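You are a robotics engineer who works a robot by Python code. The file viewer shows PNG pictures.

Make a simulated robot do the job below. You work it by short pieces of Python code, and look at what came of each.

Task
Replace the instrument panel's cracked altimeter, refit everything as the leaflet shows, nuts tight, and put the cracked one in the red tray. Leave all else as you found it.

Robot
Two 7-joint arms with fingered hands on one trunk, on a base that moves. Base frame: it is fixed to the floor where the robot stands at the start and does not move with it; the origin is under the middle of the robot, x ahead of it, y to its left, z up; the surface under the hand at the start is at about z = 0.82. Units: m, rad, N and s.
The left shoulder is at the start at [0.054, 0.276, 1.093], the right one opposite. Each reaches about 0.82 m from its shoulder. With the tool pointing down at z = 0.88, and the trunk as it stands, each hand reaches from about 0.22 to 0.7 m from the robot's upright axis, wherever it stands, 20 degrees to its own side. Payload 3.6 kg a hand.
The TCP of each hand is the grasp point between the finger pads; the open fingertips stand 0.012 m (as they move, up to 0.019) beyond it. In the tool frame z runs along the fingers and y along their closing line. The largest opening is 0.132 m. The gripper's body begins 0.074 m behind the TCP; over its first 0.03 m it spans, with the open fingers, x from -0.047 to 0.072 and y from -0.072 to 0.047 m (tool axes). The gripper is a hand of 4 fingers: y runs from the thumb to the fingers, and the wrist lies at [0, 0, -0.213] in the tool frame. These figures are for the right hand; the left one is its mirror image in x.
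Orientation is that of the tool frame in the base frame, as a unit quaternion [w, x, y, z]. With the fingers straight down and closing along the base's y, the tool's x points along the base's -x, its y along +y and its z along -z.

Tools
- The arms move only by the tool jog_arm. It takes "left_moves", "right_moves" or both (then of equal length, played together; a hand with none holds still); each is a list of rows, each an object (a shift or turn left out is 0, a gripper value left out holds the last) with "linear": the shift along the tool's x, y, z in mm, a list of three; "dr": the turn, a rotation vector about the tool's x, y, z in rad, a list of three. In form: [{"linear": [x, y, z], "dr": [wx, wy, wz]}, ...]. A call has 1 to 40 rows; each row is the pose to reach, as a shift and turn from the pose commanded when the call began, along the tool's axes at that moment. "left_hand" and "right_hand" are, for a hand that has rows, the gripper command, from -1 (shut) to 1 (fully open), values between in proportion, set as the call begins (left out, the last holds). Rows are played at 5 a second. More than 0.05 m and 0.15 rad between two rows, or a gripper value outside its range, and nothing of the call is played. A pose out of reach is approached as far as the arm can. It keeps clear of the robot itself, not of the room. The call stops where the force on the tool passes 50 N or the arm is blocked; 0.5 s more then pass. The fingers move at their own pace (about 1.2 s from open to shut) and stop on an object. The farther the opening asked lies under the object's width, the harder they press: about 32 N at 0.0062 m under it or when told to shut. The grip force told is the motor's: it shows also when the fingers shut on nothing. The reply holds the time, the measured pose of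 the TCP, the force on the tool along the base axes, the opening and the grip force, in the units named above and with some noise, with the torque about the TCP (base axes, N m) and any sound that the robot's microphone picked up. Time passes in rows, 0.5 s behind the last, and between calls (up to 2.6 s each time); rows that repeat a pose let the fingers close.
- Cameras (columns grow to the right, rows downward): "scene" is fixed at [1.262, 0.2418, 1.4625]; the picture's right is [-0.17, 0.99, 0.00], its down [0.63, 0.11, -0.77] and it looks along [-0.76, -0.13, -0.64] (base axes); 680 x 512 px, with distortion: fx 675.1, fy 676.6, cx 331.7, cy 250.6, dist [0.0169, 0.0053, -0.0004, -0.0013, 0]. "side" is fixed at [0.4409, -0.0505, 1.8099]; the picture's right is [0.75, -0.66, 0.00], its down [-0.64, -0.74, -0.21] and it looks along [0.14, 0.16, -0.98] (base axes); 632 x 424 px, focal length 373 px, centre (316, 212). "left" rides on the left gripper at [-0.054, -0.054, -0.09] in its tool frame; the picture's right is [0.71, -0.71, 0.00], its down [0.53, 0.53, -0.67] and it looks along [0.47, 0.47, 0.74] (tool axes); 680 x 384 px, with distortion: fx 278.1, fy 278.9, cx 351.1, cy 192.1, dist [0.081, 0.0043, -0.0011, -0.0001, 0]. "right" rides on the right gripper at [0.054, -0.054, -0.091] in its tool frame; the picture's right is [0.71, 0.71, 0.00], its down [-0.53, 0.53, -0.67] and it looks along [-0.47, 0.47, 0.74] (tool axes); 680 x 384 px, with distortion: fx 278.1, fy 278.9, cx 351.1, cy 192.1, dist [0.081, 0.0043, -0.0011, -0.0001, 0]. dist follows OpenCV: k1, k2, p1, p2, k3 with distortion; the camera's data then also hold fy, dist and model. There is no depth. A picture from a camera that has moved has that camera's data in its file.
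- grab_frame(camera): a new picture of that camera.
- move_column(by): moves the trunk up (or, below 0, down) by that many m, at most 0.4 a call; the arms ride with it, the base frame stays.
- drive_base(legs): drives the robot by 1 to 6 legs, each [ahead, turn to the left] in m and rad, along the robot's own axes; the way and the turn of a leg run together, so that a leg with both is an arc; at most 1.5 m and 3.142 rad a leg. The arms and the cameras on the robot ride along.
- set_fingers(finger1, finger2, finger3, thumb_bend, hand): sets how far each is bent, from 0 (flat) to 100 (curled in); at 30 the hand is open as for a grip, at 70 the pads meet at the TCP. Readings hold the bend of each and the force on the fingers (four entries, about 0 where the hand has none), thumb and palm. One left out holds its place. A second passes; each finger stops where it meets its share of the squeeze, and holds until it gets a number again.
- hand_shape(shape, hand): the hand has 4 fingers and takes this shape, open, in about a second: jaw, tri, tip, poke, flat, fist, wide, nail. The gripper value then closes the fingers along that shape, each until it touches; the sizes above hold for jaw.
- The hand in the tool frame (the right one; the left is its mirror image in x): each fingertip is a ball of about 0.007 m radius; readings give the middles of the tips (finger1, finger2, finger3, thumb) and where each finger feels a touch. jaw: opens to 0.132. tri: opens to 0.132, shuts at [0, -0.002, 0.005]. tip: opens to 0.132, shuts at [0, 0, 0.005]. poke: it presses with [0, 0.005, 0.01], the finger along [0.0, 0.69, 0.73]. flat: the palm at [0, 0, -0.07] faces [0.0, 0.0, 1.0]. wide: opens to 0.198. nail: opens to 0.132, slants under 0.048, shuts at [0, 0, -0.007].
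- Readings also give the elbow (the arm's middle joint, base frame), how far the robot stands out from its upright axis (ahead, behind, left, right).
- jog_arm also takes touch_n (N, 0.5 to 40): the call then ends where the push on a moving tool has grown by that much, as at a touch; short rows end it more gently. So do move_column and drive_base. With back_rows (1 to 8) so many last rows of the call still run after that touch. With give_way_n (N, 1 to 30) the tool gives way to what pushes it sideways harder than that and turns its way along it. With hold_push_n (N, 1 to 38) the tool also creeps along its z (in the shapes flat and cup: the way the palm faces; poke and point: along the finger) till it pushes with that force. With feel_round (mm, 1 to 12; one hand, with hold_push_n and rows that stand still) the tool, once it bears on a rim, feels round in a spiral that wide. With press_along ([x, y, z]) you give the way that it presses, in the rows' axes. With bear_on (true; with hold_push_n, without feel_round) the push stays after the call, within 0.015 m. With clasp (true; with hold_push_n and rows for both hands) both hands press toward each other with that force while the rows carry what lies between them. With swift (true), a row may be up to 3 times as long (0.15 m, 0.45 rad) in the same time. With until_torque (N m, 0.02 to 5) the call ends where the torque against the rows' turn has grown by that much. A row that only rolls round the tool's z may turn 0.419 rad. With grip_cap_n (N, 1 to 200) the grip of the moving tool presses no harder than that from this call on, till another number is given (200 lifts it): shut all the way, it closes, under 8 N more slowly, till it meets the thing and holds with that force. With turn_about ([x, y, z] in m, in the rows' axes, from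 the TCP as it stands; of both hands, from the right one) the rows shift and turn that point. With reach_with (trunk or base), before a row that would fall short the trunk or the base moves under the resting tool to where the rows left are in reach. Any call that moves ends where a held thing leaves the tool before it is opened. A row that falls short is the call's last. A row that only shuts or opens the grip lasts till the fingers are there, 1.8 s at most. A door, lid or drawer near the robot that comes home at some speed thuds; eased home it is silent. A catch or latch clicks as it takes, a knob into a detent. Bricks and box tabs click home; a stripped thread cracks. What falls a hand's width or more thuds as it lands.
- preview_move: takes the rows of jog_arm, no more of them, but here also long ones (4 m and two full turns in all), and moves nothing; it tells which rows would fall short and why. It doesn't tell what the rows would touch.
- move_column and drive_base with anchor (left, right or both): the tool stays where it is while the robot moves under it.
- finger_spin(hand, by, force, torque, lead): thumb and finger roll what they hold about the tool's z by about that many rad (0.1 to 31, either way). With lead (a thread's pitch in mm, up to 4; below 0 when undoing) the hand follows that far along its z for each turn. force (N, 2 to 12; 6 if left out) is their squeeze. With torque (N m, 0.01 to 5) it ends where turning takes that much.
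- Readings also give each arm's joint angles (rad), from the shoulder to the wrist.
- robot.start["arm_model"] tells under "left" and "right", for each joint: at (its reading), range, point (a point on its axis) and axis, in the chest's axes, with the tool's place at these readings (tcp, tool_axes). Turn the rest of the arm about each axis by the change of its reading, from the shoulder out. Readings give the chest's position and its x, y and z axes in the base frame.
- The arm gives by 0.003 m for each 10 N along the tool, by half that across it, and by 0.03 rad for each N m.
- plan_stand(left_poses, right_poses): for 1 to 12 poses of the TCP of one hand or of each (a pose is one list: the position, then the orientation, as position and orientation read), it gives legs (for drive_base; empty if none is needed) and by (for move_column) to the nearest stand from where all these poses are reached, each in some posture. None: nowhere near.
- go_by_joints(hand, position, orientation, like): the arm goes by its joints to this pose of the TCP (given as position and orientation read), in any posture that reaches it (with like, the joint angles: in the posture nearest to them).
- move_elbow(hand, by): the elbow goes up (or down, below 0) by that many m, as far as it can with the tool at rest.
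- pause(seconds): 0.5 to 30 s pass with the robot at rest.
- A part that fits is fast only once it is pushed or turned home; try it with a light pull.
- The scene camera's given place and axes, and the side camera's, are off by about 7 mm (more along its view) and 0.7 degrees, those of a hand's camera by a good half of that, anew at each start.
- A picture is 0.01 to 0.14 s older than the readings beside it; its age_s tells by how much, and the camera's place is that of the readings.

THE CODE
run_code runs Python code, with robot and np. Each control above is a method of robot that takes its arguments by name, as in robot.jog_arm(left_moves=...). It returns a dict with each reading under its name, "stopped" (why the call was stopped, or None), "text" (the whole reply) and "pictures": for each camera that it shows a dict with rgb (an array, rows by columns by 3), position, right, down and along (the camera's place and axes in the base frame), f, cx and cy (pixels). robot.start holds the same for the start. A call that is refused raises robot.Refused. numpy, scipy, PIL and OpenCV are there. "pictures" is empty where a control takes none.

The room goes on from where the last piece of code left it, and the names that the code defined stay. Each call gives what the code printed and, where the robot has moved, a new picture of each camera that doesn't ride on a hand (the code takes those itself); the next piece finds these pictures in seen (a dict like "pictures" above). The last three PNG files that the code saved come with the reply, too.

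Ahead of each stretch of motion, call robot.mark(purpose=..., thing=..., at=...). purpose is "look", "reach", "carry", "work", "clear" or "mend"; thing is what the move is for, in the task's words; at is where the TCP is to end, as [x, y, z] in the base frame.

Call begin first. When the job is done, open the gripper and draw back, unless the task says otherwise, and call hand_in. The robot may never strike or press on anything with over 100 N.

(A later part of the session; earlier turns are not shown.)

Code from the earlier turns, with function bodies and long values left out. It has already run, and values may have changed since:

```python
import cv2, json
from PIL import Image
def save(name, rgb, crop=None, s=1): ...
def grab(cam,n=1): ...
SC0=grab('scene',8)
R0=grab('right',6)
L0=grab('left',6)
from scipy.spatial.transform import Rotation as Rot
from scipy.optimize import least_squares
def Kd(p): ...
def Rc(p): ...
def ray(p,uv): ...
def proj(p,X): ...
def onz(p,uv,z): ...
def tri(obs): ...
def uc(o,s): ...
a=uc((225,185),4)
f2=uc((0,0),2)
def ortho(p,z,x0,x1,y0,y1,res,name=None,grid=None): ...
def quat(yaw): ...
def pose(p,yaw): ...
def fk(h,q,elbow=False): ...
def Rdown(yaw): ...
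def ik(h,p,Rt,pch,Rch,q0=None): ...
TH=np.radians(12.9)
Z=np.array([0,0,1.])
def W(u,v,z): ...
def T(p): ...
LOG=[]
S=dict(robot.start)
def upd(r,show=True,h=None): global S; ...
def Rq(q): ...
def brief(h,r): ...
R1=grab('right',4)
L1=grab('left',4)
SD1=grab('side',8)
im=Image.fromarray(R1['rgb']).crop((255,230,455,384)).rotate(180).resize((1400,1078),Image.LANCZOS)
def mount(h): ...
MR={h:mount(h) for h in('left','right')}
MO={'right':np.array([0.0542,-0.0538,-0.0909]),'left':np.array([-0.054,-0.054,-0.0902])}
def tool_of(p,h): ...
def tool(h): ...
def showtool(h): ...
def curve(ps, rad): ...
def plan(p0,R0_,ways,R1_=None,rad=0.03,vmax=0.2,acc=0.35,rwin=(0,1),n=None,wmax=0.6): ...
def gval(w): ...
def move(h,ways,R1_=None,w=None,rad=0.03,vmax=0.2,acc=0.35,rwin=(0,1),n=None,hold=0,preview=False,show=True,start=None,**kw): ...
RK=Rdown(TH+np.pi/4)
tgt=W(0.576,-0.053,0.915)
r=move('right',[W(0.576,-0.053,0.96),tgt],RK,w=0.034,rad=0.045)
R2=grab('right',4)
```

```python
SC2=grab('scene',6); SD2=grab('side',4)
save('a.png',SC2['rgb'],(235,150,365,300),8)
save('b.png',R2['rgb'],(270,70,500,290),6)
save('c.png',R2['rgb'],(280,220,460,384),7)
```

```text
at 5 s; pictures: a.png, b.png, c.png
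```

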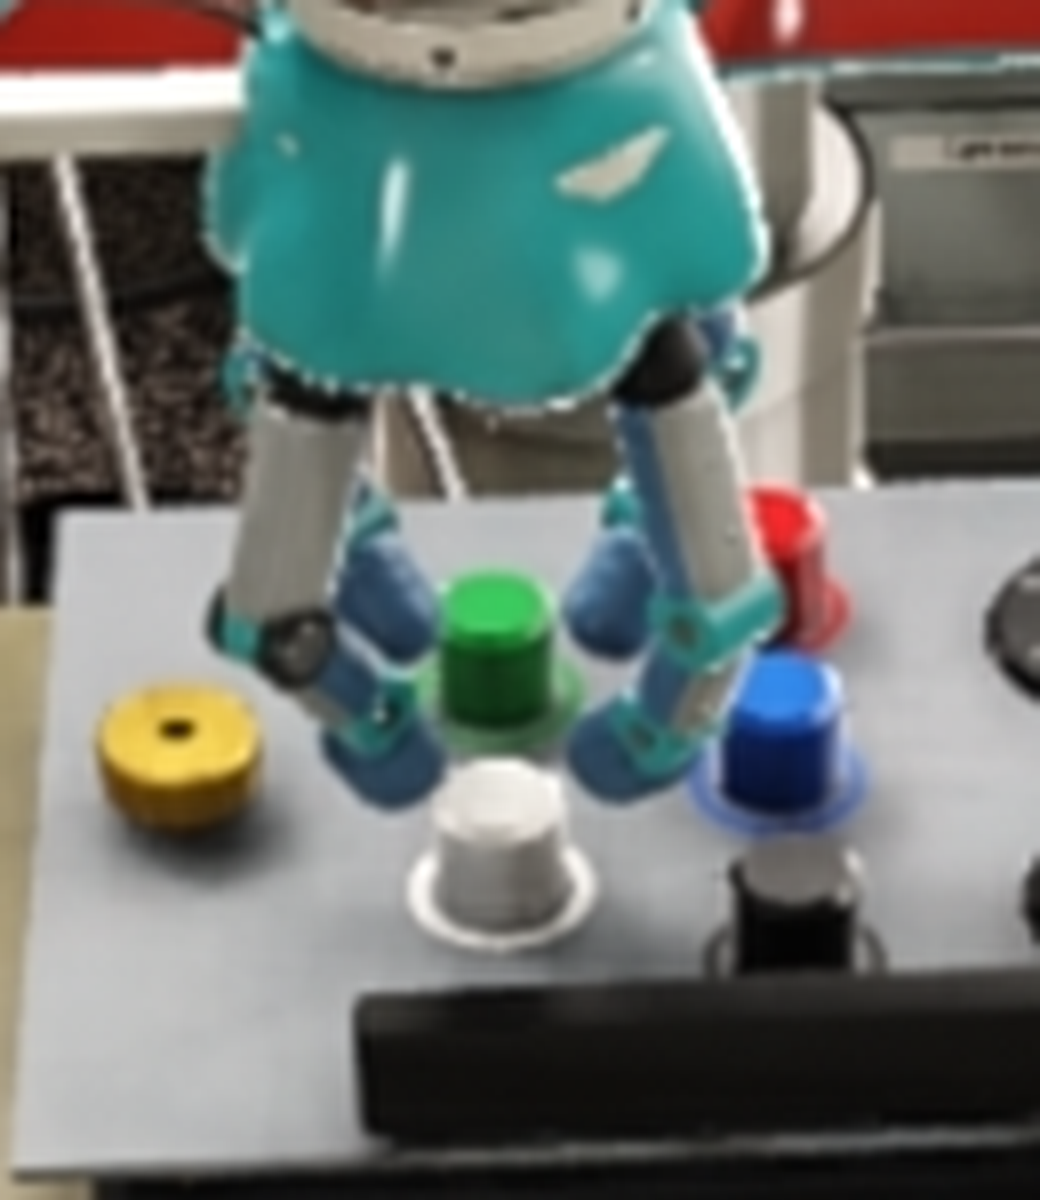

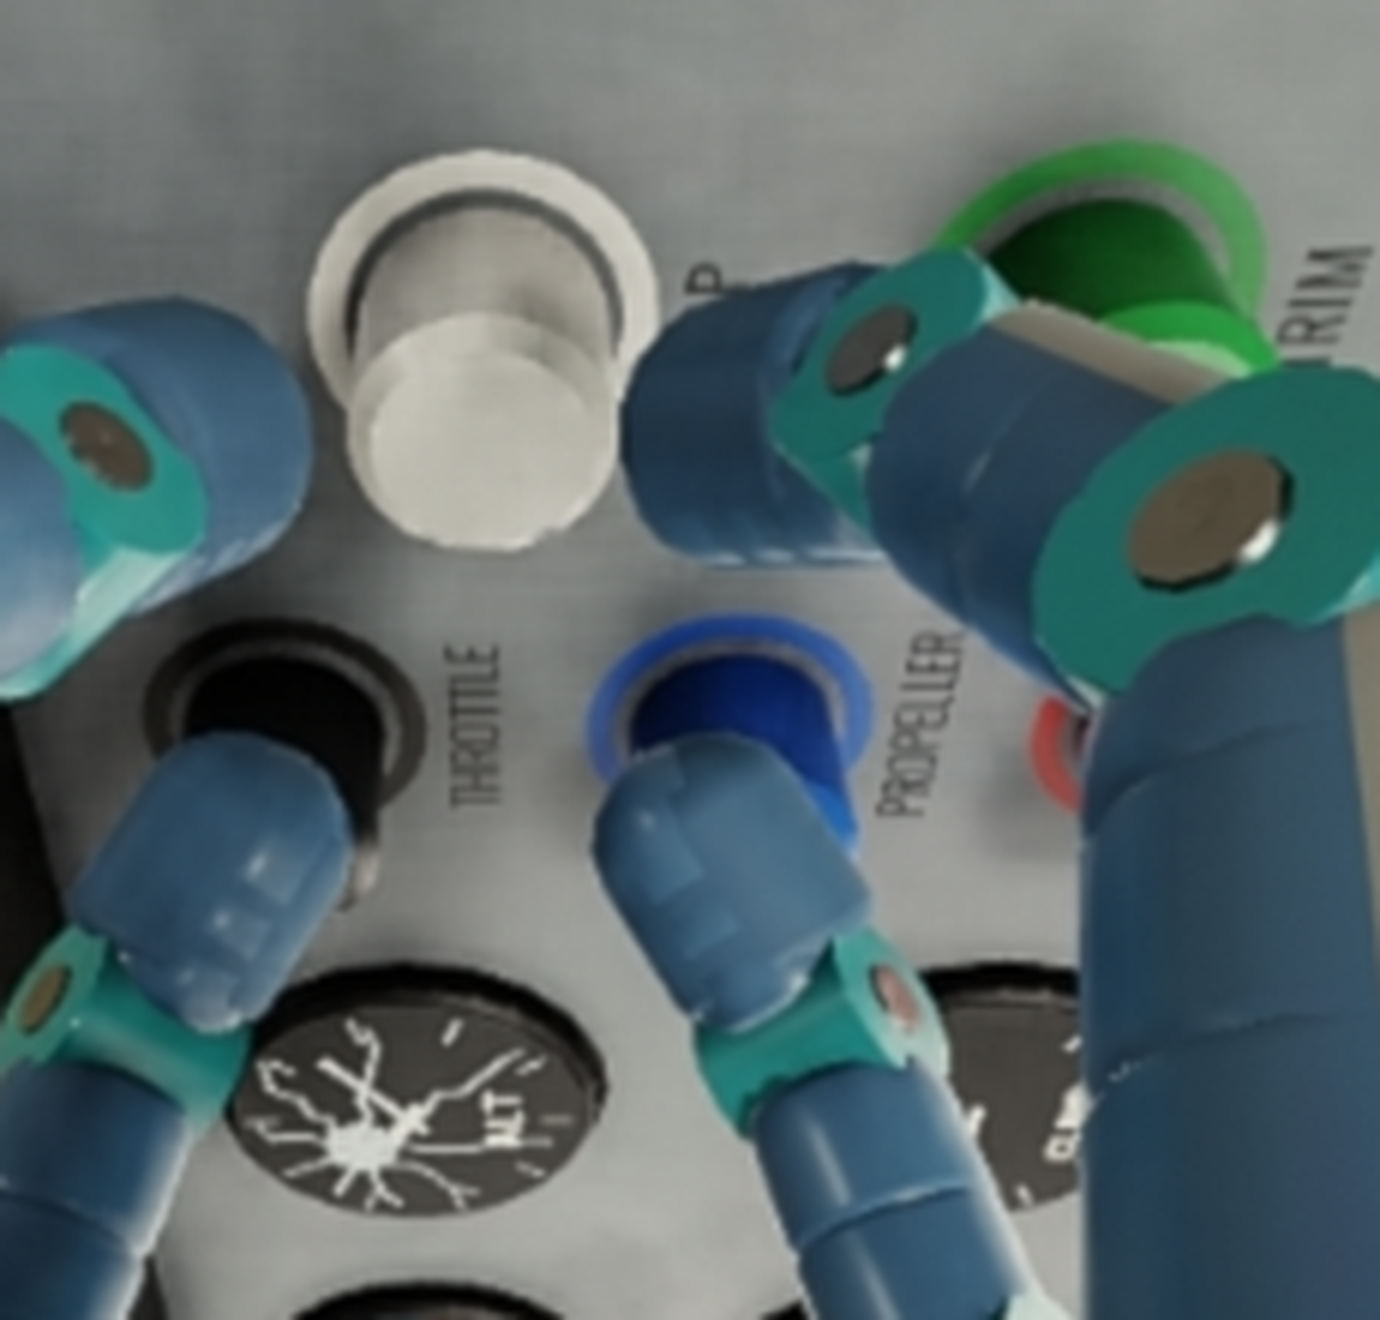

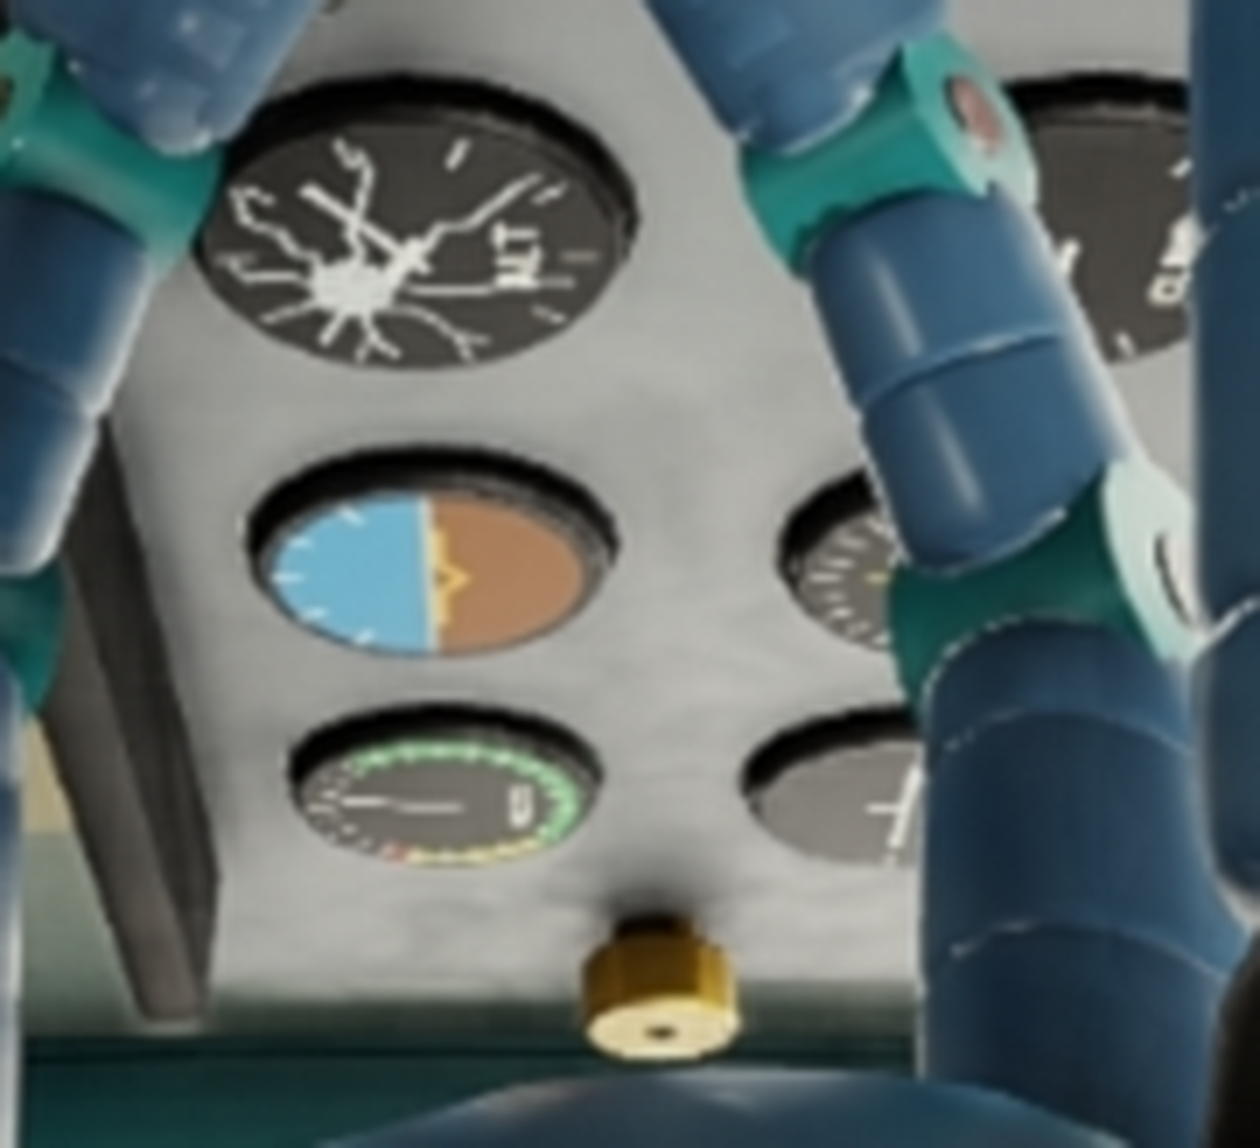

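```python
b2=uc((180,125),6); c1=uc((480,0),4); d2=uc((270,70),6); e2=uc((280,220),7); a2=uc((235,150),8)
OBS=[] # (camname, pic, key, uv, sigma)
def add(cam,p,conv,sig=0.5,**k):
    for n,uv in k.items(): OBS.append((cam,p,n,np.array(conv(*uv)),sig))
add('scene',SC0,a,0.4,nutR=(129,225),green=(287,163),red=(422,120),blue=(429,202),white=(289,257),black=(437,294),c_nr=(70,116),c_fr=(46,444),c_nl=(1226,74),c_fl=(1379,391),nutL=(1234,183),alt=(630,306),hdg=(813,163),turn=(1018,154),asi=(1066,281),att=(849,293),vsi=(605,169))
add('scene',SC0,uc((0,215),5),0.5,new=(787,186))
add('side',SD1,b2,0.4,nutL=(214,174),asi=(389,204),att=(521,297),alt=(656,393),turn=(285,333),hdg=(419,429),vsi=(552,527),nutR=(917,681),c_nl=(63,298),c_nr=(847,881),c_fr=(1085,553),new=(1166,910),white=(850,561),green=(778,656),red=(657,633),blue=(725,542),black=(790,455))
add('left',L0,f2,0.7,nutL=(486,300),hdg=(653,114),turn=(591,234),asi=(459,160),c_nl=(606,368))
add('left',L1,f2,0.7,nutL=(710,323),asi=(747,198),att=(862,88),turn=(827,281),hdg=(937,195),c_fl=(574,242),c_nl=(765,396))
add('right',R0,f2,0.7,new=(748,357),c_fr=(800,534))
add('right',R1,c1,0.7,nutR=(754,233),white=(650,557),c_fr=(58,482))
add('right',R2,d2,0.6,white=(483,448),alt=(412,1112))
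add('right',R2,e2,0.5,att=(432,572),asi=(446,800),nutL=(662,1032))
add('right',R2,f2,0.8,nutR=(846,9))
FIX=[] # known 3D points
pT,RT=tool_of(R2,'right'); tips=np.array(S['right_fingertips'])
for t_,uv in zip(tips,[(731,440),(679,819),(265,819),(203,410)]): FIX.append(('right',R2,pT+RT@t_,np.array(d2(*uv)),2.5))
for t_,uv in zip(tips,[(398,618),(605,615),(610,758),(400,762)]): FIX.append(('scene',SC2,pT+RT@t_,np.array(a2(*uv)),1.0))
CAMS=['scene','side','left','right']; COR={c_:np.zeros(6) for c_ in CAMS}
def cor(p,cam,x=None):
    x=COR[cam] if x is None else x
    R_=Rc(p); q=dict(p); q['position']=np.array(p['position'])+R_@x[:3]; R2_=R_@Rot.from_rotvec(x[3:]).as_matrix()
    q['right'],q['down'],q['along']=R2_.T; return q
def BA(verbose=True):
    keys=sorted({o[2] for o in OBS}); X0=[]
    for k in keys: X0.append(tri([(cor(o[1],o[0]),o[3]) for o in OBS if o[2]==k])[0])
    def f(x):
        C_={c_:x[6*i:6*i+6] for i,c_ in enumerate(CAMS)}; X=dict(zip(keys,x[24:].reshape(-1,3))); res=[]; cache={}
        def g(cam,p):
            if id(p) not in cache: cache[id(p)]=cor(p,cam,C_[cam])
            return cache[id(p)]
        for cam,p,k,uv,sg in OBS: res+=list((proj(g(cam,p),X[k])-uv)/sg)
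        for cam,p,P_,uv,sg in FIX: res+=list((proj(g(cam,p),P_)-uv)/sg)
        for c_ in CAMS:
            k=1 if c_ in('scene','side') else .55
            res+=list(C_[c_][:3]/(np.array([.004,.004,.008])*k))+list(C_[c_][3:]/(0.008*k))
        for grp in (['c_nr','c_fr','c_nl','c_fl'],['nutL','nutR'],['alt','att','asi','vsi','hdg','turn'],['white','green','red','blue','black']):
            zs=np.array([X[k][2] for k in grp]); res+=list((zs-zs.mean())/0.0002)
        return np.array(res)
    s=least_squares(f,np.r_[np.concatenate([COR[c_] for c_ in CAMS]),np.ravel(X0)],x_scale=0.001)
    for i,c_ in enumerate(CAMS): COR[c_]=s.x[6*i:6*i+6]
    X=dict(zip(keys,s.x[24:].reshape(-1,3)))
    if verbose:
        for c_ in CAMS: print(c_,COR[c_])
        for k in keys: print(k,T(X[k]))
        r_=s.fun; print('rms',np.sqrt(np.mean(r_**2)))
        for i,o in enumerate(OBS+FIX):
            if np.abs(r_[2*i:2*i+2]).max()>1.5: print('  res',o[0],o[2],r_[2*i:2*i+2]*o[4])
    return X
X=BA()
```

```text
scene [-0.0026 -0.0053  0.0143  0.0041  0.0035  0.0026]
side [-0.     -0.0007 -0.0095 -0.0052  0.001  -0.0056]
left [ 0.0027  0.0022  0.0037 -0.0002  0.0046 -0.0015]
right [ 0.0014 -0.0006  0.0041  0.0011 -0.0027  0.005 ]
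alt [0.5845 0.0598 0.8715]
asi [0.5839 0.2079 0.8718]
att [0.5841 0.1341 0.8717]
black [ 0.5944 -0.0057  0.8875]
blue [ 0.5465 -0.0056  0.8876]
c_fl [0.6362 0.2987 0.8673]
c_fr [ 0.6378 -0.1325  0.8674]
c_nl [0.4613 0.2992 0.8675]
c_nr [ 0.4628 -0.1324  0.8674]
green [ 0.5212 -0.0534  0.8875]
hdg [0.5112 0.1343 0.8716]
new [ 0.5332 -0.2475  0.8589]
nutL [0.5468 0.2744 0.8838]
nutR [ 0.5473 -0.1073  0.8837]
red [ 0.4989 -0.0055  0.8875]
turn [0.5106 0.2083 0.8716]
vsi [0.5104 0.0597 0.8716]
white [ 0.5731 -0.0535  0.8876]
rms 0.7246581250331211
  res scene alt [-0.0658 -0.6148]
  res scene asi [-0.044   1.0201]
  res side c_nl [-0.6891  0.8854]
  res left c_nl [-1.5356 -0.1404]
  res right [0.5918 0.0648 0.9113] [-0.3718  5.2714]
  res scene [0.5842 0.0961 0.9115] [-1.2793 -1.556 ]
at 5 s; pictures: none, as the robot has not moved
```

```python
cS=cor(SC2,'scene'); cR=cor(R2,'right'); cS0=cor(SC0,'scene'); cD=cor(SD1,'side')
for n,s_,r_ in [('f3 dip',a2(643,742),d2(42,1000)),('f3 pip',a2(683,628),f2(490,606)),('th dip',a2(385,710),d2(105,445)),('th pip',a2(302,648),f2(415,305))]:
    P_,e=tri([(cS,s_),(cR,r_)]); print(n,RT.T@(P_-pT),e)
zp=X['c_nr'][2]
print('bar near base',T(onz(cR,f2(479,160),zp)),'far base',T(onz(cR,f2(440,158),zp)))
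print('bar far top',*tri([(cS,a2(357,1015)),(cR,f2(405,198))]))
P_=tri([(cS,a2(357,1015)),(cR,f2(405,198))])[0]; print(T(P_))
print('bar scene: top near',T(onz(cS,a2(362,993),P_[2])),'far bottom',T(onz(cS,a2(368,1135),zp)))
print('bar L',T(onz(cS0,a(1214,330),P_[2])))
# knob size
for uv in [(349,430),(617,430)]: print('knob edge',T(onz(cR,d2(*uv),X['white'][2]-0.002)))
for uv in [(307,305),(660,305),(483,150)]: print('ring',T(onz(cR,d2(*uv),zp)))
for uv in [(765,0),(925,0),(830,92)]: print('nut',T(onz(cR,f2(*uv),X['nutR'][2])))
# mat
c5=uc((0,215),5)
print('mat corner',T(tri([(cS0,(653,450)),(cD,(277.5,69))])[0]))
print('new box',[T(onz(cS0,c5(*uv),0.847)) for uv in [(679,272),(878,264),(898,143)]],[T(onz(cS0,c5(*uv),0.827)) for uv in [(690,322),(886,314)]])
```

```text
f3 dip [-0.0381 -0.0067 -0.0081] [0.2, 0.2]
f3 pip [-0.0474 -0.0074 -0.0353] [0.4, 0.4]
th dip [ 0.0005 -0.0285 -0.0052] [2.2, 2.2]
th pip [-0.0008 -0.0466 -0.0289] [2.5, 2.5]
bar near base [ 0.6256 -0.0761  0.8674] far base [ 0.6344 -0.0764  0.8674]
bar far top [0.6338 0.066  0.8924] [0.5, 0.5]
[ 0.6326 -0.0772  0.8924]
bar scene: top near [ 0.6271 -0.0759  0.8924] far bottom [ 0.6331 -0.0762  0.8674]
bar L [0.6327 0.2408 0.8924]
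knob edge [ 0.5843 -0.0539  0.8856]
knob edge [ 0.5625 -0.0536  0.8856]
ring [ 0.5889 -0.0554  0.8674]
ring [ 0.5576 -0.055   0.8674]
ring [ 0.5732 -0.0691  0.8674]
nut [ 0.5615 -0.1088  0.8837]
nut [ 0.5338 -0.1079  0.8837]
nut [ 0.5479 -0.0944  0.8837]
mat corner [0.8659 0.3196 0.8311]
new box [array([ 0.5542, -0.276 ,  0.847 ]), array([ 0.554, -0.222,  0.847]), array([ 0.5008, -0.2226,  0.847 ])] [array([ 0.5523, -0.2769,  0.827 ]), array([ 0.5521, -0.2229,  0.827 ])]
at 5 s; pictures: none, as the robot has not moved
```

```python
def canvas(p,crop,s):
    return np.array(Image.fromarray(p['rgb']).crop(crop).resize((int((crop[2]-crop[0])*s),int((crop[3]-crop[1])*s)),Image.BICUBIC))
def draw(im,cam,pts3,crop,s,col,closed=True):
    uv=(np.atleast_2d(proj(cam,pts3))+.5-np.array(crop[:2]))*s
    cv2.polylines(im,[np.round(uv*16).astype(np.int32)],closed,col,1,cv2.LINE_AA,4)
AN=np.linspace(0,2*np.pi,48,endpoint=False)
def circ(c,r,n=Z):
    n=np.array(n)/np.linalg.norm(n); e1=np.cross(n,[1,0.1,0.05]); e1/=np.linalg.norm(e1); e2_=np.cross(n,e1)
    return c+r*(np.outer(np.cos(AN),e1)+np.outer(np.sin(AN),e2_))
def ball(cam,c,r=0.007): return circ(c,r,c-cam['position'])
for nm,p,tp,crop,s in [('a.png',R2,tips,(250,90,450,270),6),('b.png',R1,np.array(robot.start['right_fingertips']),(60,0,620,320),2.5)]:
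    im=canvas(p,crop,s); pt,Rt=tool_of(p,'right')
    for t_ in tp:
        for cam,col in((p,(255,0,0)),(cor(p,'right'),(255,255,0))): draw(im,cam,ball(cam,pt+Rt@t_),crop,s,col)
    save(nm,im)
crop=(260,200,340,265); im=canvas(SC2,crop,14)
for t_ in tips:
    for cam,col in((SC2,(255,0,0)),(cS,(255,255,0))): draw(im,cam,ball(cam,pT+RT@t_),crop,14,col)
save('c.png',im)
```

```text
at 5 s; pictures: a.png, b.png, c.png
```

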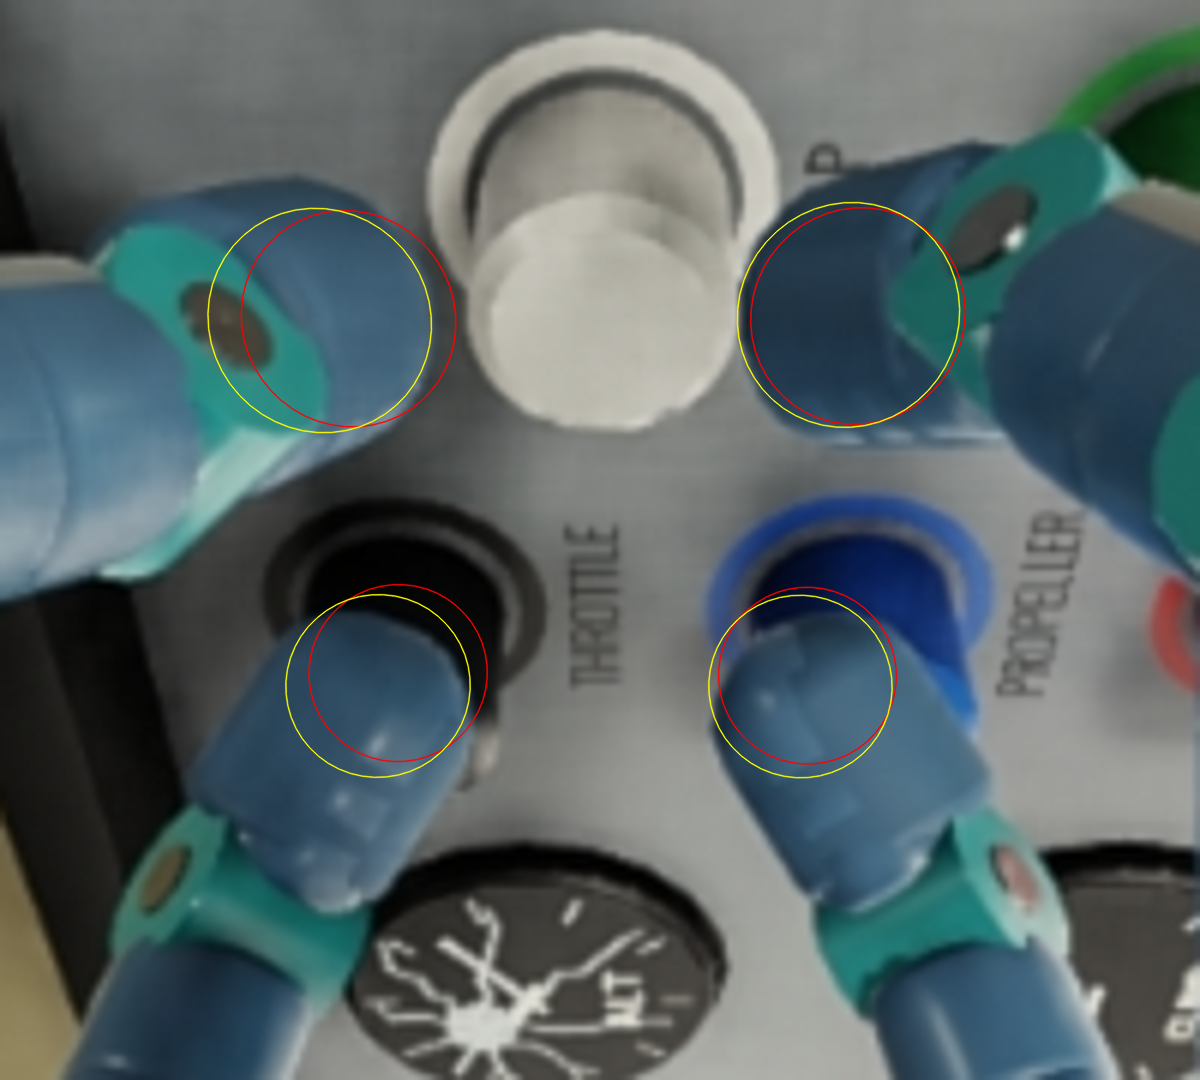

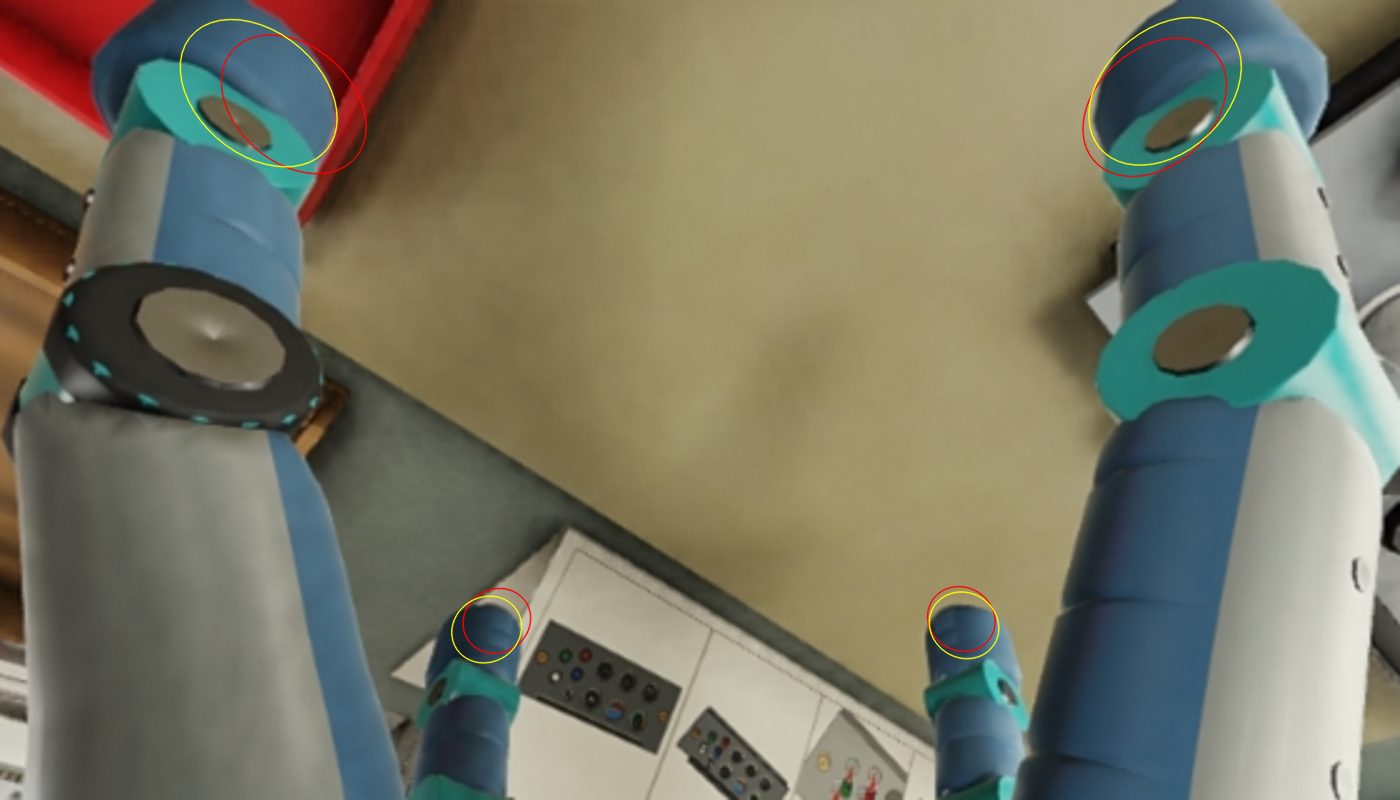

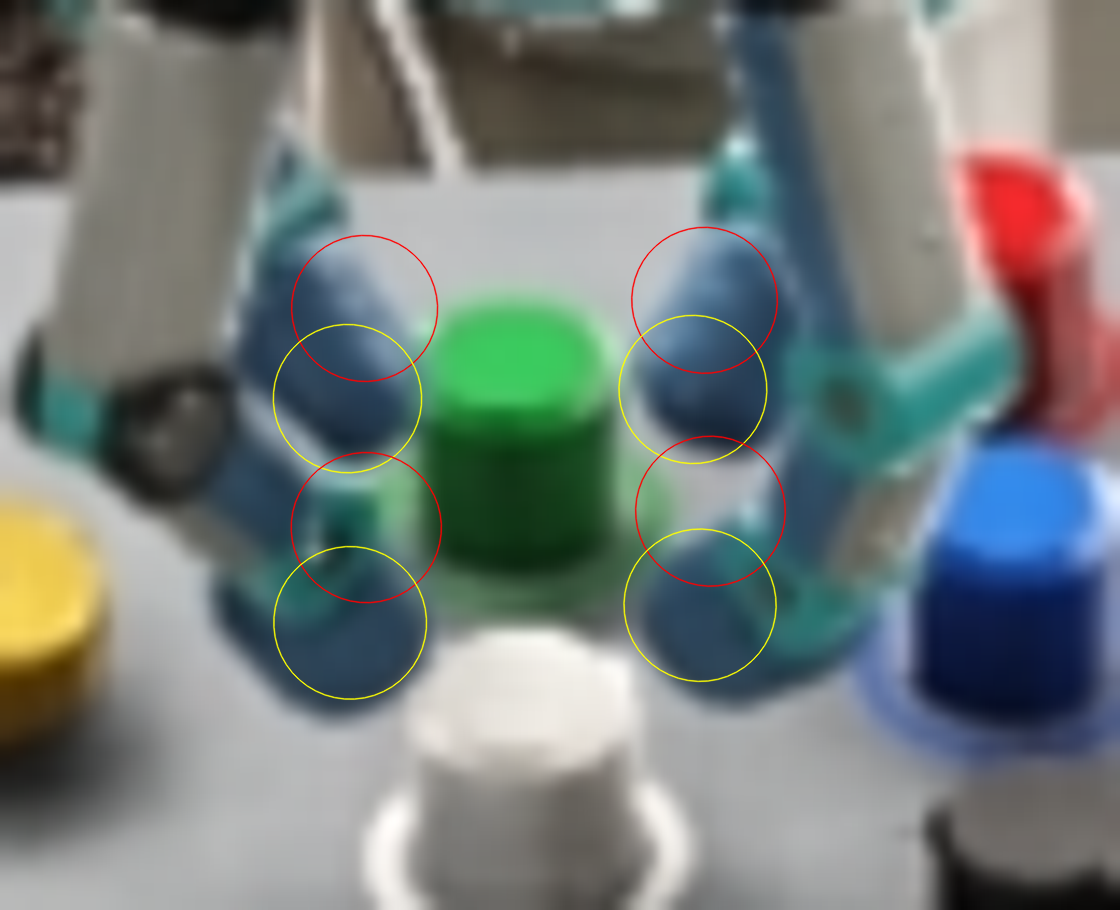

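```python
showtool('right')
g=X['white'].copy(); g[2]=0.8845
robot.mark(purpose='reach',thing='white knob',at=list(g))
r=move('right',[g],RK,w=0.031,vmax=0.05,acc=0.12,touch_n=4)
print(r['right_fingertips'])
R3=grab('right',4); save('a.png',R3['rgb'],(250,90,450,270),6)
SC3=grab('scene',4); save('b.png',SC3['rgb'],(235,190,365,300),8)
```

```text
right true uvz [ 0.5744 -0.0521  0.9164] rot [0.0061 0.003  0.7819]
t=7.3 stop=None uvz=[ 0.5729 -0.0565  0.8852] rot=[-0.004  0.002  0.79 ] F=[0.1, 0.1, -0.9] M=[0.0, 0.01, 0.0] w=0.0308 gf=0.1 ff=[0.1, 0.0, 0.0, 0.0, 0.0, 0.0] ["right joints allow a turn about the tool's z of: [3.84, -2.094]"]
right true uvz [ 0.5723 -0.0546  0.8853] rot [ 0.0009 -0.0012  0.788 ]
[[0.0218, -0.0002, 0.0043], [-0.0004, 0.0218, 0.0053], [-0.0218, -0.0001, 0.0044], [-0.0004, -0.0221, 0.0045]]
at 7 s; pictures: scene, side, a.png, b.png
```

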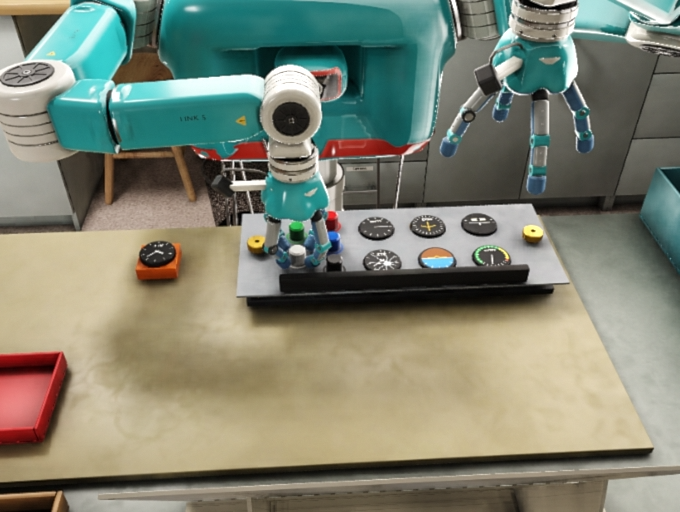

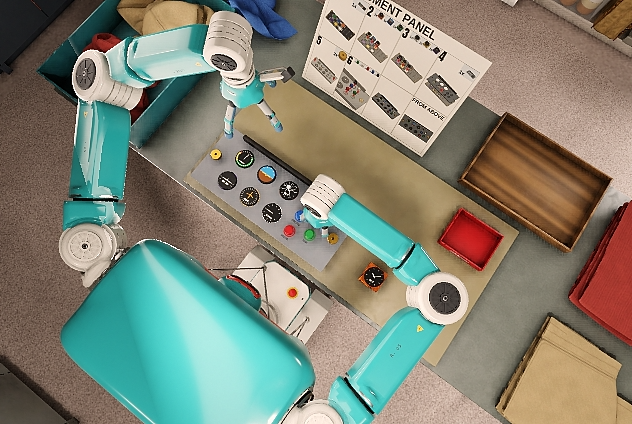

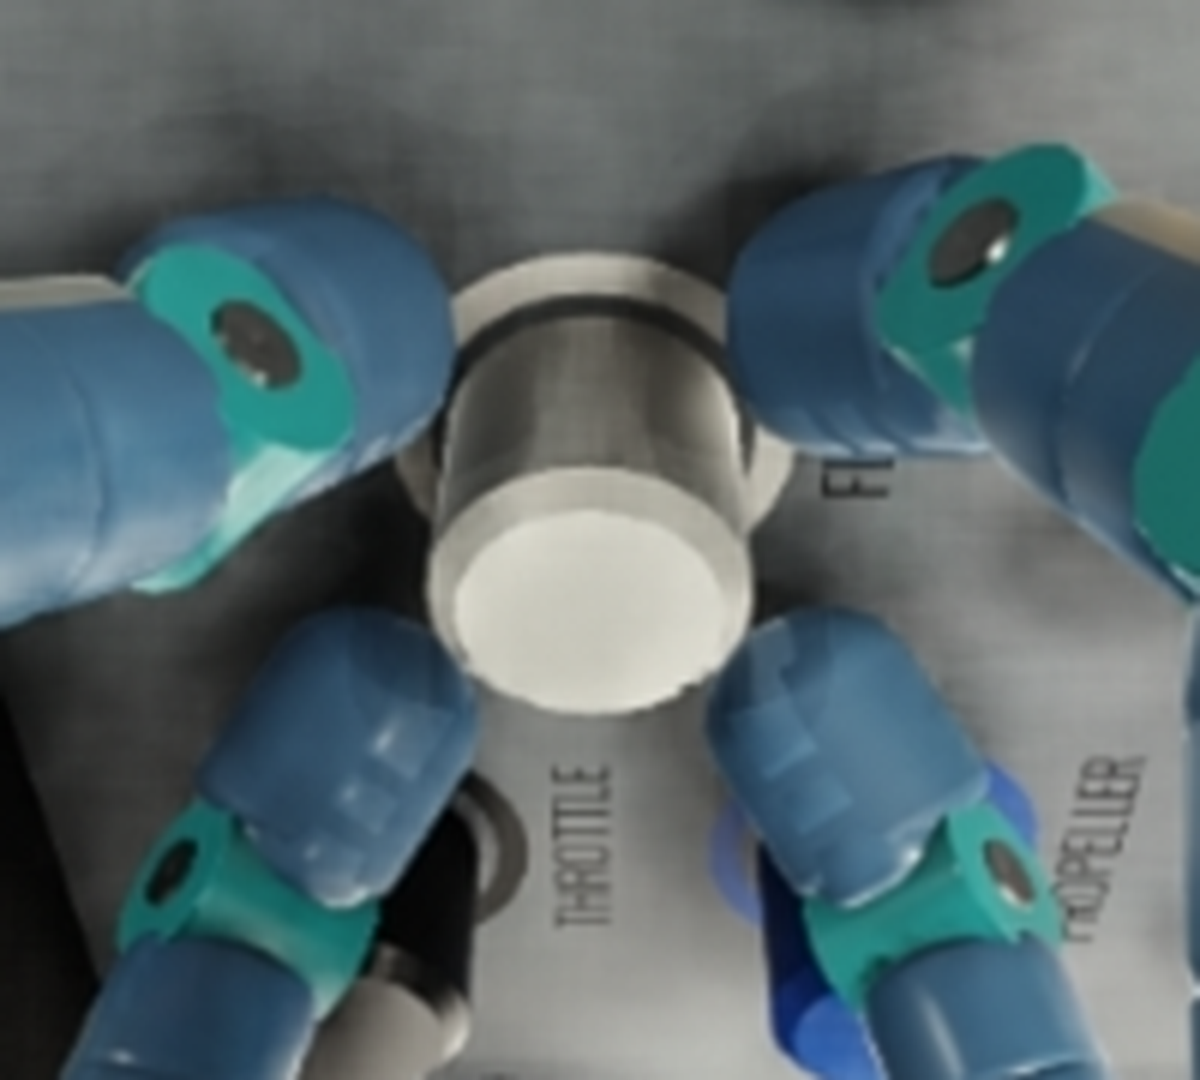

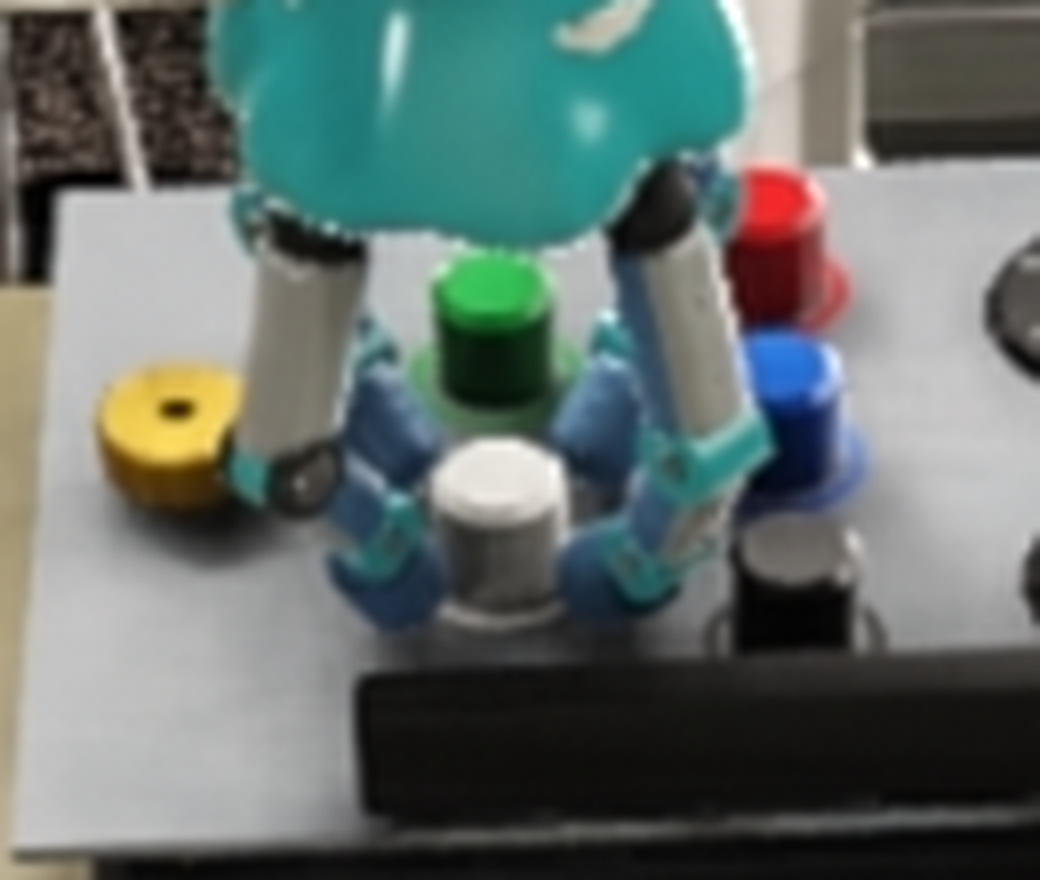

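```python
def up(h,dzs,R_=None):
    R_=tool(h)[1] if R_ is None else R_
    return [{'linear':[float(x) for x in R_.T@(Z*d)]} for d in dzs]
PRE={'white':R3}
robot.mark(purpose='work',thing='white knob',at=list(g+Z*0.03))
r=upd(robot.jog_arm(right_moves=up('right',[0]),right_hand=-1),h='right'); showtool('right'); print(r['right_fingertips'])
GR={'white':grab('right',3)}
r=upd(robot.jog_arm(right_moves=up('right',[1,2,2,2])),h='right'); showtool('right'); print(r['text'])
R4=grab('right',3); save('a.png',GR['white']['rgb'],(250,90,450,270),5);save('b.png',R4['rgb'],(250,90,450,270),5)
```

```text
t=8.4 stop=None uvz=[ 0.5731 -0.0567  0.8847] rot=[-0.004  0.002  0.79 ] F=[0.4, -1.3, 0.0] M=[0.0, 0.04, 0.0] w=0.0173 gf=31.6 ff=[22.1, 21.6, 20.6, 0.0, 23.6, 0.1] ["right joints allow a turn about the tool's z of: [3.84, -2.094]"]
right true uvz [ 0.5723 -0.0547  0.8848] rot [ 0.0002 -0.0003  0.7879]
[[0.0138, 0.0005, 0.0052], [-0.0005, 0.0132, 0.0033], [-0.0141, -0.0001, 0.004], [-0.0007, -0.0135, 0.005]]
t=9.4 stop=None uvz=[ 0.5731 -0.0566  0.8849] rot=[-0.005  0.004  0.79 ] F=[0.5, -2.8, -5.6] M=[-0.02, 0.01, 0.03] w=0.0177 gf=32.0 ff=[28.9, 27.7, 27.5, 0.0, 30.5, 0.0] ["right joints allow a turn about the tool's z of: [3.84, -2.094]"]
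right true uvz [ 0.5725 -0.0546  0.8851] rot [-0.0005  0.0008  0.7876]
t: 9.4
left_position: [0.5865, 0.3274, 1.0798]
left_orientation: [0.0, -0.109, 0.994, 0.0]
left_wrist_force: [0.1, 0.3, -0.6]
left_mean force: [0.14, -0.1, -0.16]
left_wrist_torque: [0.0, 0.04, 0.0]
left_grip_width: 0.132
left_grip_force: 0.2
left_shape: jaw
left_bend: [30.0, 30.0, 30.0, 30.0]
left_finger forces: [0.0, 0.0, 0.1, 0.1, 0.0, 0.0]
left_fingertips: [[-0.073, 0.0003, 0.0054], [-0.0003, 0.0733, 0.0052], [0.0728, -0.0001, 0.0054], [-0.0001, -0.0731, 0.0053]]
left_joint angles: [1.655, 0.965, -0.887, 1.602, -1.337, 2.011, -0.49]
left_elbow: [0.3954, 0.5013, 1.1646]
right_position: [0.5713, 0.0728, 0.8849]
right_orientation: [-0.002, -0.486, 0.874, -0.002]
right_wrist_force: [0.5, -2.8, -5.6]
right_mean force: [0.12, -1.5, -4.76]
right_wrist_torque: [-0.02, 0.01, 0.03]
right_grip_width: 0.0177
right_grip_force: 32.0
right_shape: jaw
right_bend: [66.0, 66.0, 67.0, 65.0]
right_finger forces: [28.9, 27.7, 27.5, 0.0, 30.5, 0.0]
right_fingertips: [[0.0143, 0.0004, 0.0037], [-0.0005, 0.0132, 0.0033], [-0.0128, 0.0001, 0.0048], [-0.0003, -0.0129, 0.0039]]
right_touch: [[0.0106, -0.0005, 0.0056], [0.0002, 0.0108, 0.0053], [-0.0105, -0.0008, 0.0051], [0.0002, -0.0104, 0.0053]]
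right_joint angles: [1.548, 0.508, -1.21, 1.782, 1.56, -1.628, -0.791]
right_elbow: [0.6057, -0.2125, 1.0842]
right joints allow a turn about the tool's z of: [3.84, -2.094]
trunk travel left (down, up): [-0.35, 0.326]
robot x, y, heading: [0.1791, 0.0128, 0.22]
stands out: [0.545, 0.258, 0.505, 0.369]
chest position: [0.1958, 0.0163, 1.0726]
chest axes: [[0.9741, 0.2171, -0.064], [-0.2175, 0.9761, 0.0002], [0.0625, 0.0137, 0.998]]
at 9 s; pictures: scene, side, a.png, b.png
```

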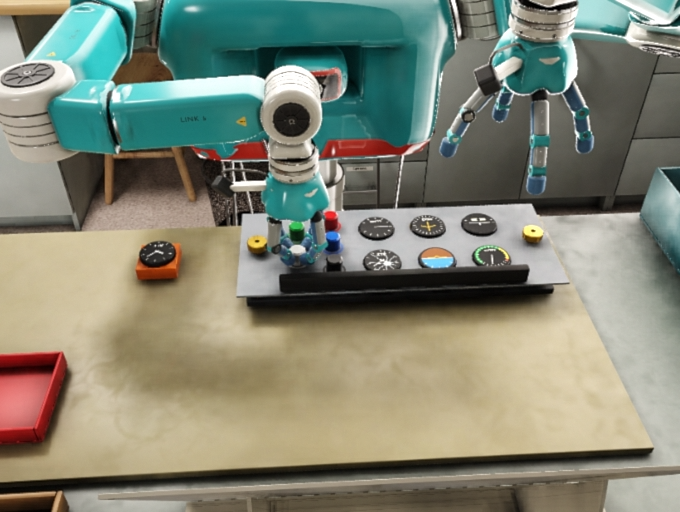

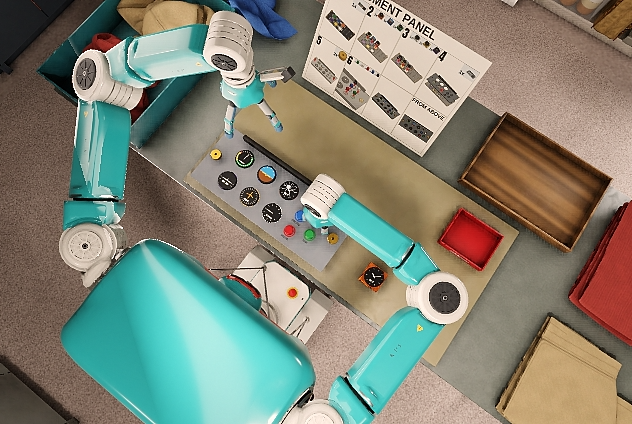

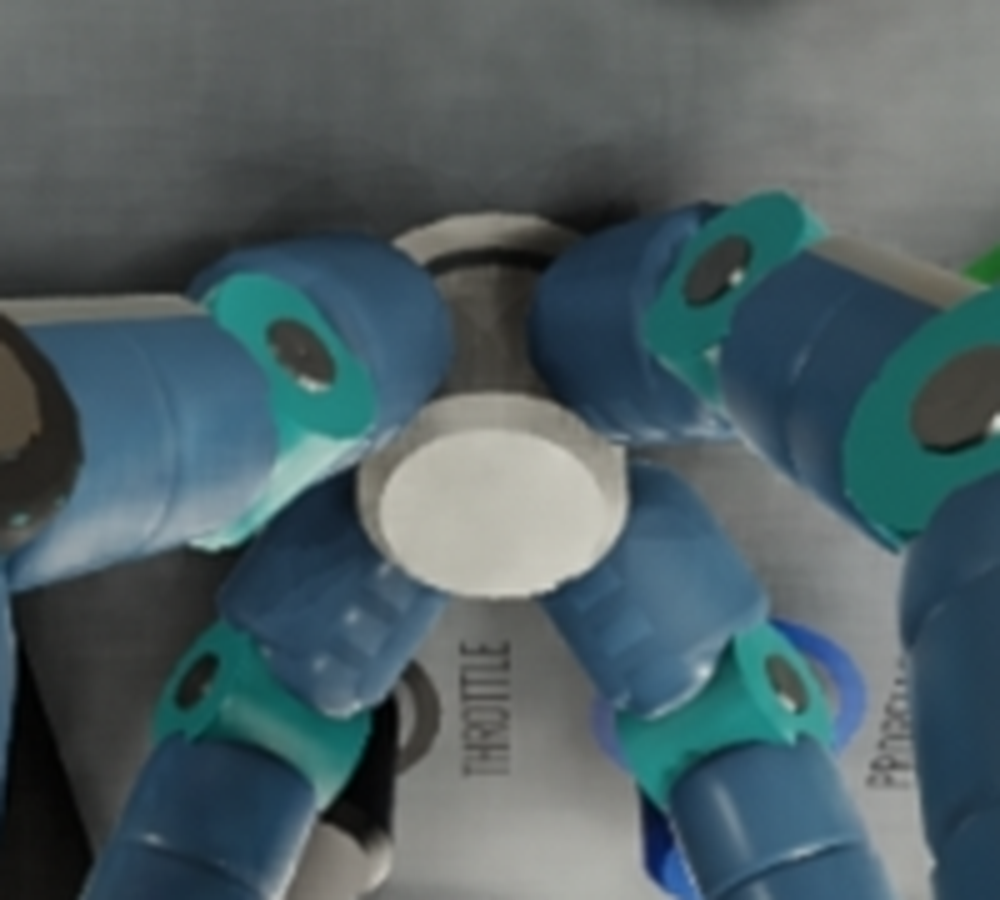

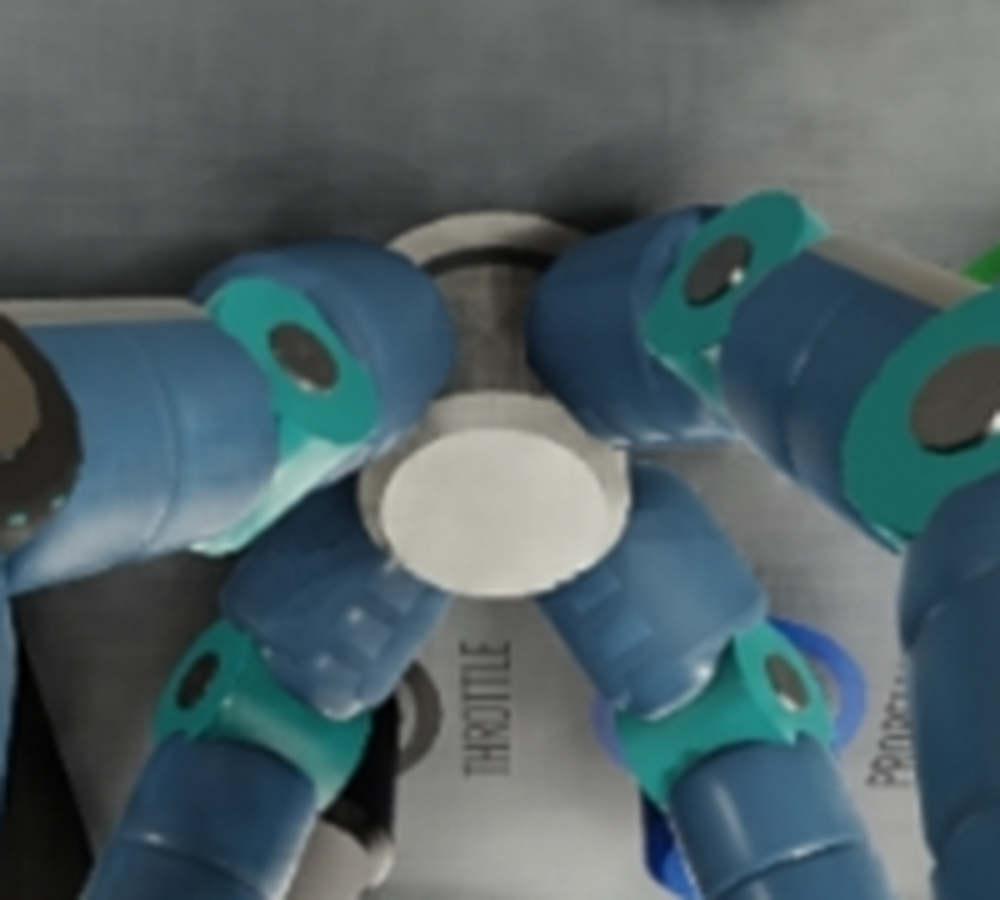

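```python
r=upd(robot.jog_arm(right_moves=up('right',[2,4,7,10,14,19,24,28,31]),touch_n=22),h='right'); showtool('right'); print(r['right_fingertips'],r.get('right_touch'))
R5=grab('right',3); save('a.png',R5['rgb'],s=2)
SC5=grab('scene',4); save('b.png',SC5['rgb'],(235,190,365,300),8)
```

```text
t=11.6 stop=None uvz=[ 0.5737 -0.0539  0.9191] rot=[-0.002 -0.     0.792] F=[-0.1, -0.2, 0.0] M=[0.02, 0.04, 0.02] w=0.0177 gf=31.7 ff=[29.9, 28.8, 30.0, 0.0, 30.3, 0.1] ["right joints allow a turn about the tool's z of: [3.84, -2.094]", 'heard: pop']
right true uvz [ 0.5729 -0.0557  0.9196] rot [-0.0002  0.0003  0.7905]
[[0.0143, 0.0004, 0.0037], [-0.0005, 0.0132, 0.0033], [-0.0128, 0.0001, 0.0048], [-0.0003, -0.0129, 0.0039]] [[0.0115, -0.0002, 0.005], [0.0005, 0.011, 0.0053], [-0.01, 0.0, 0.0053], [0.0002, -0.0098, 0.0049]]
at 12 s; pictures: scene, side, a.png, b.png
```

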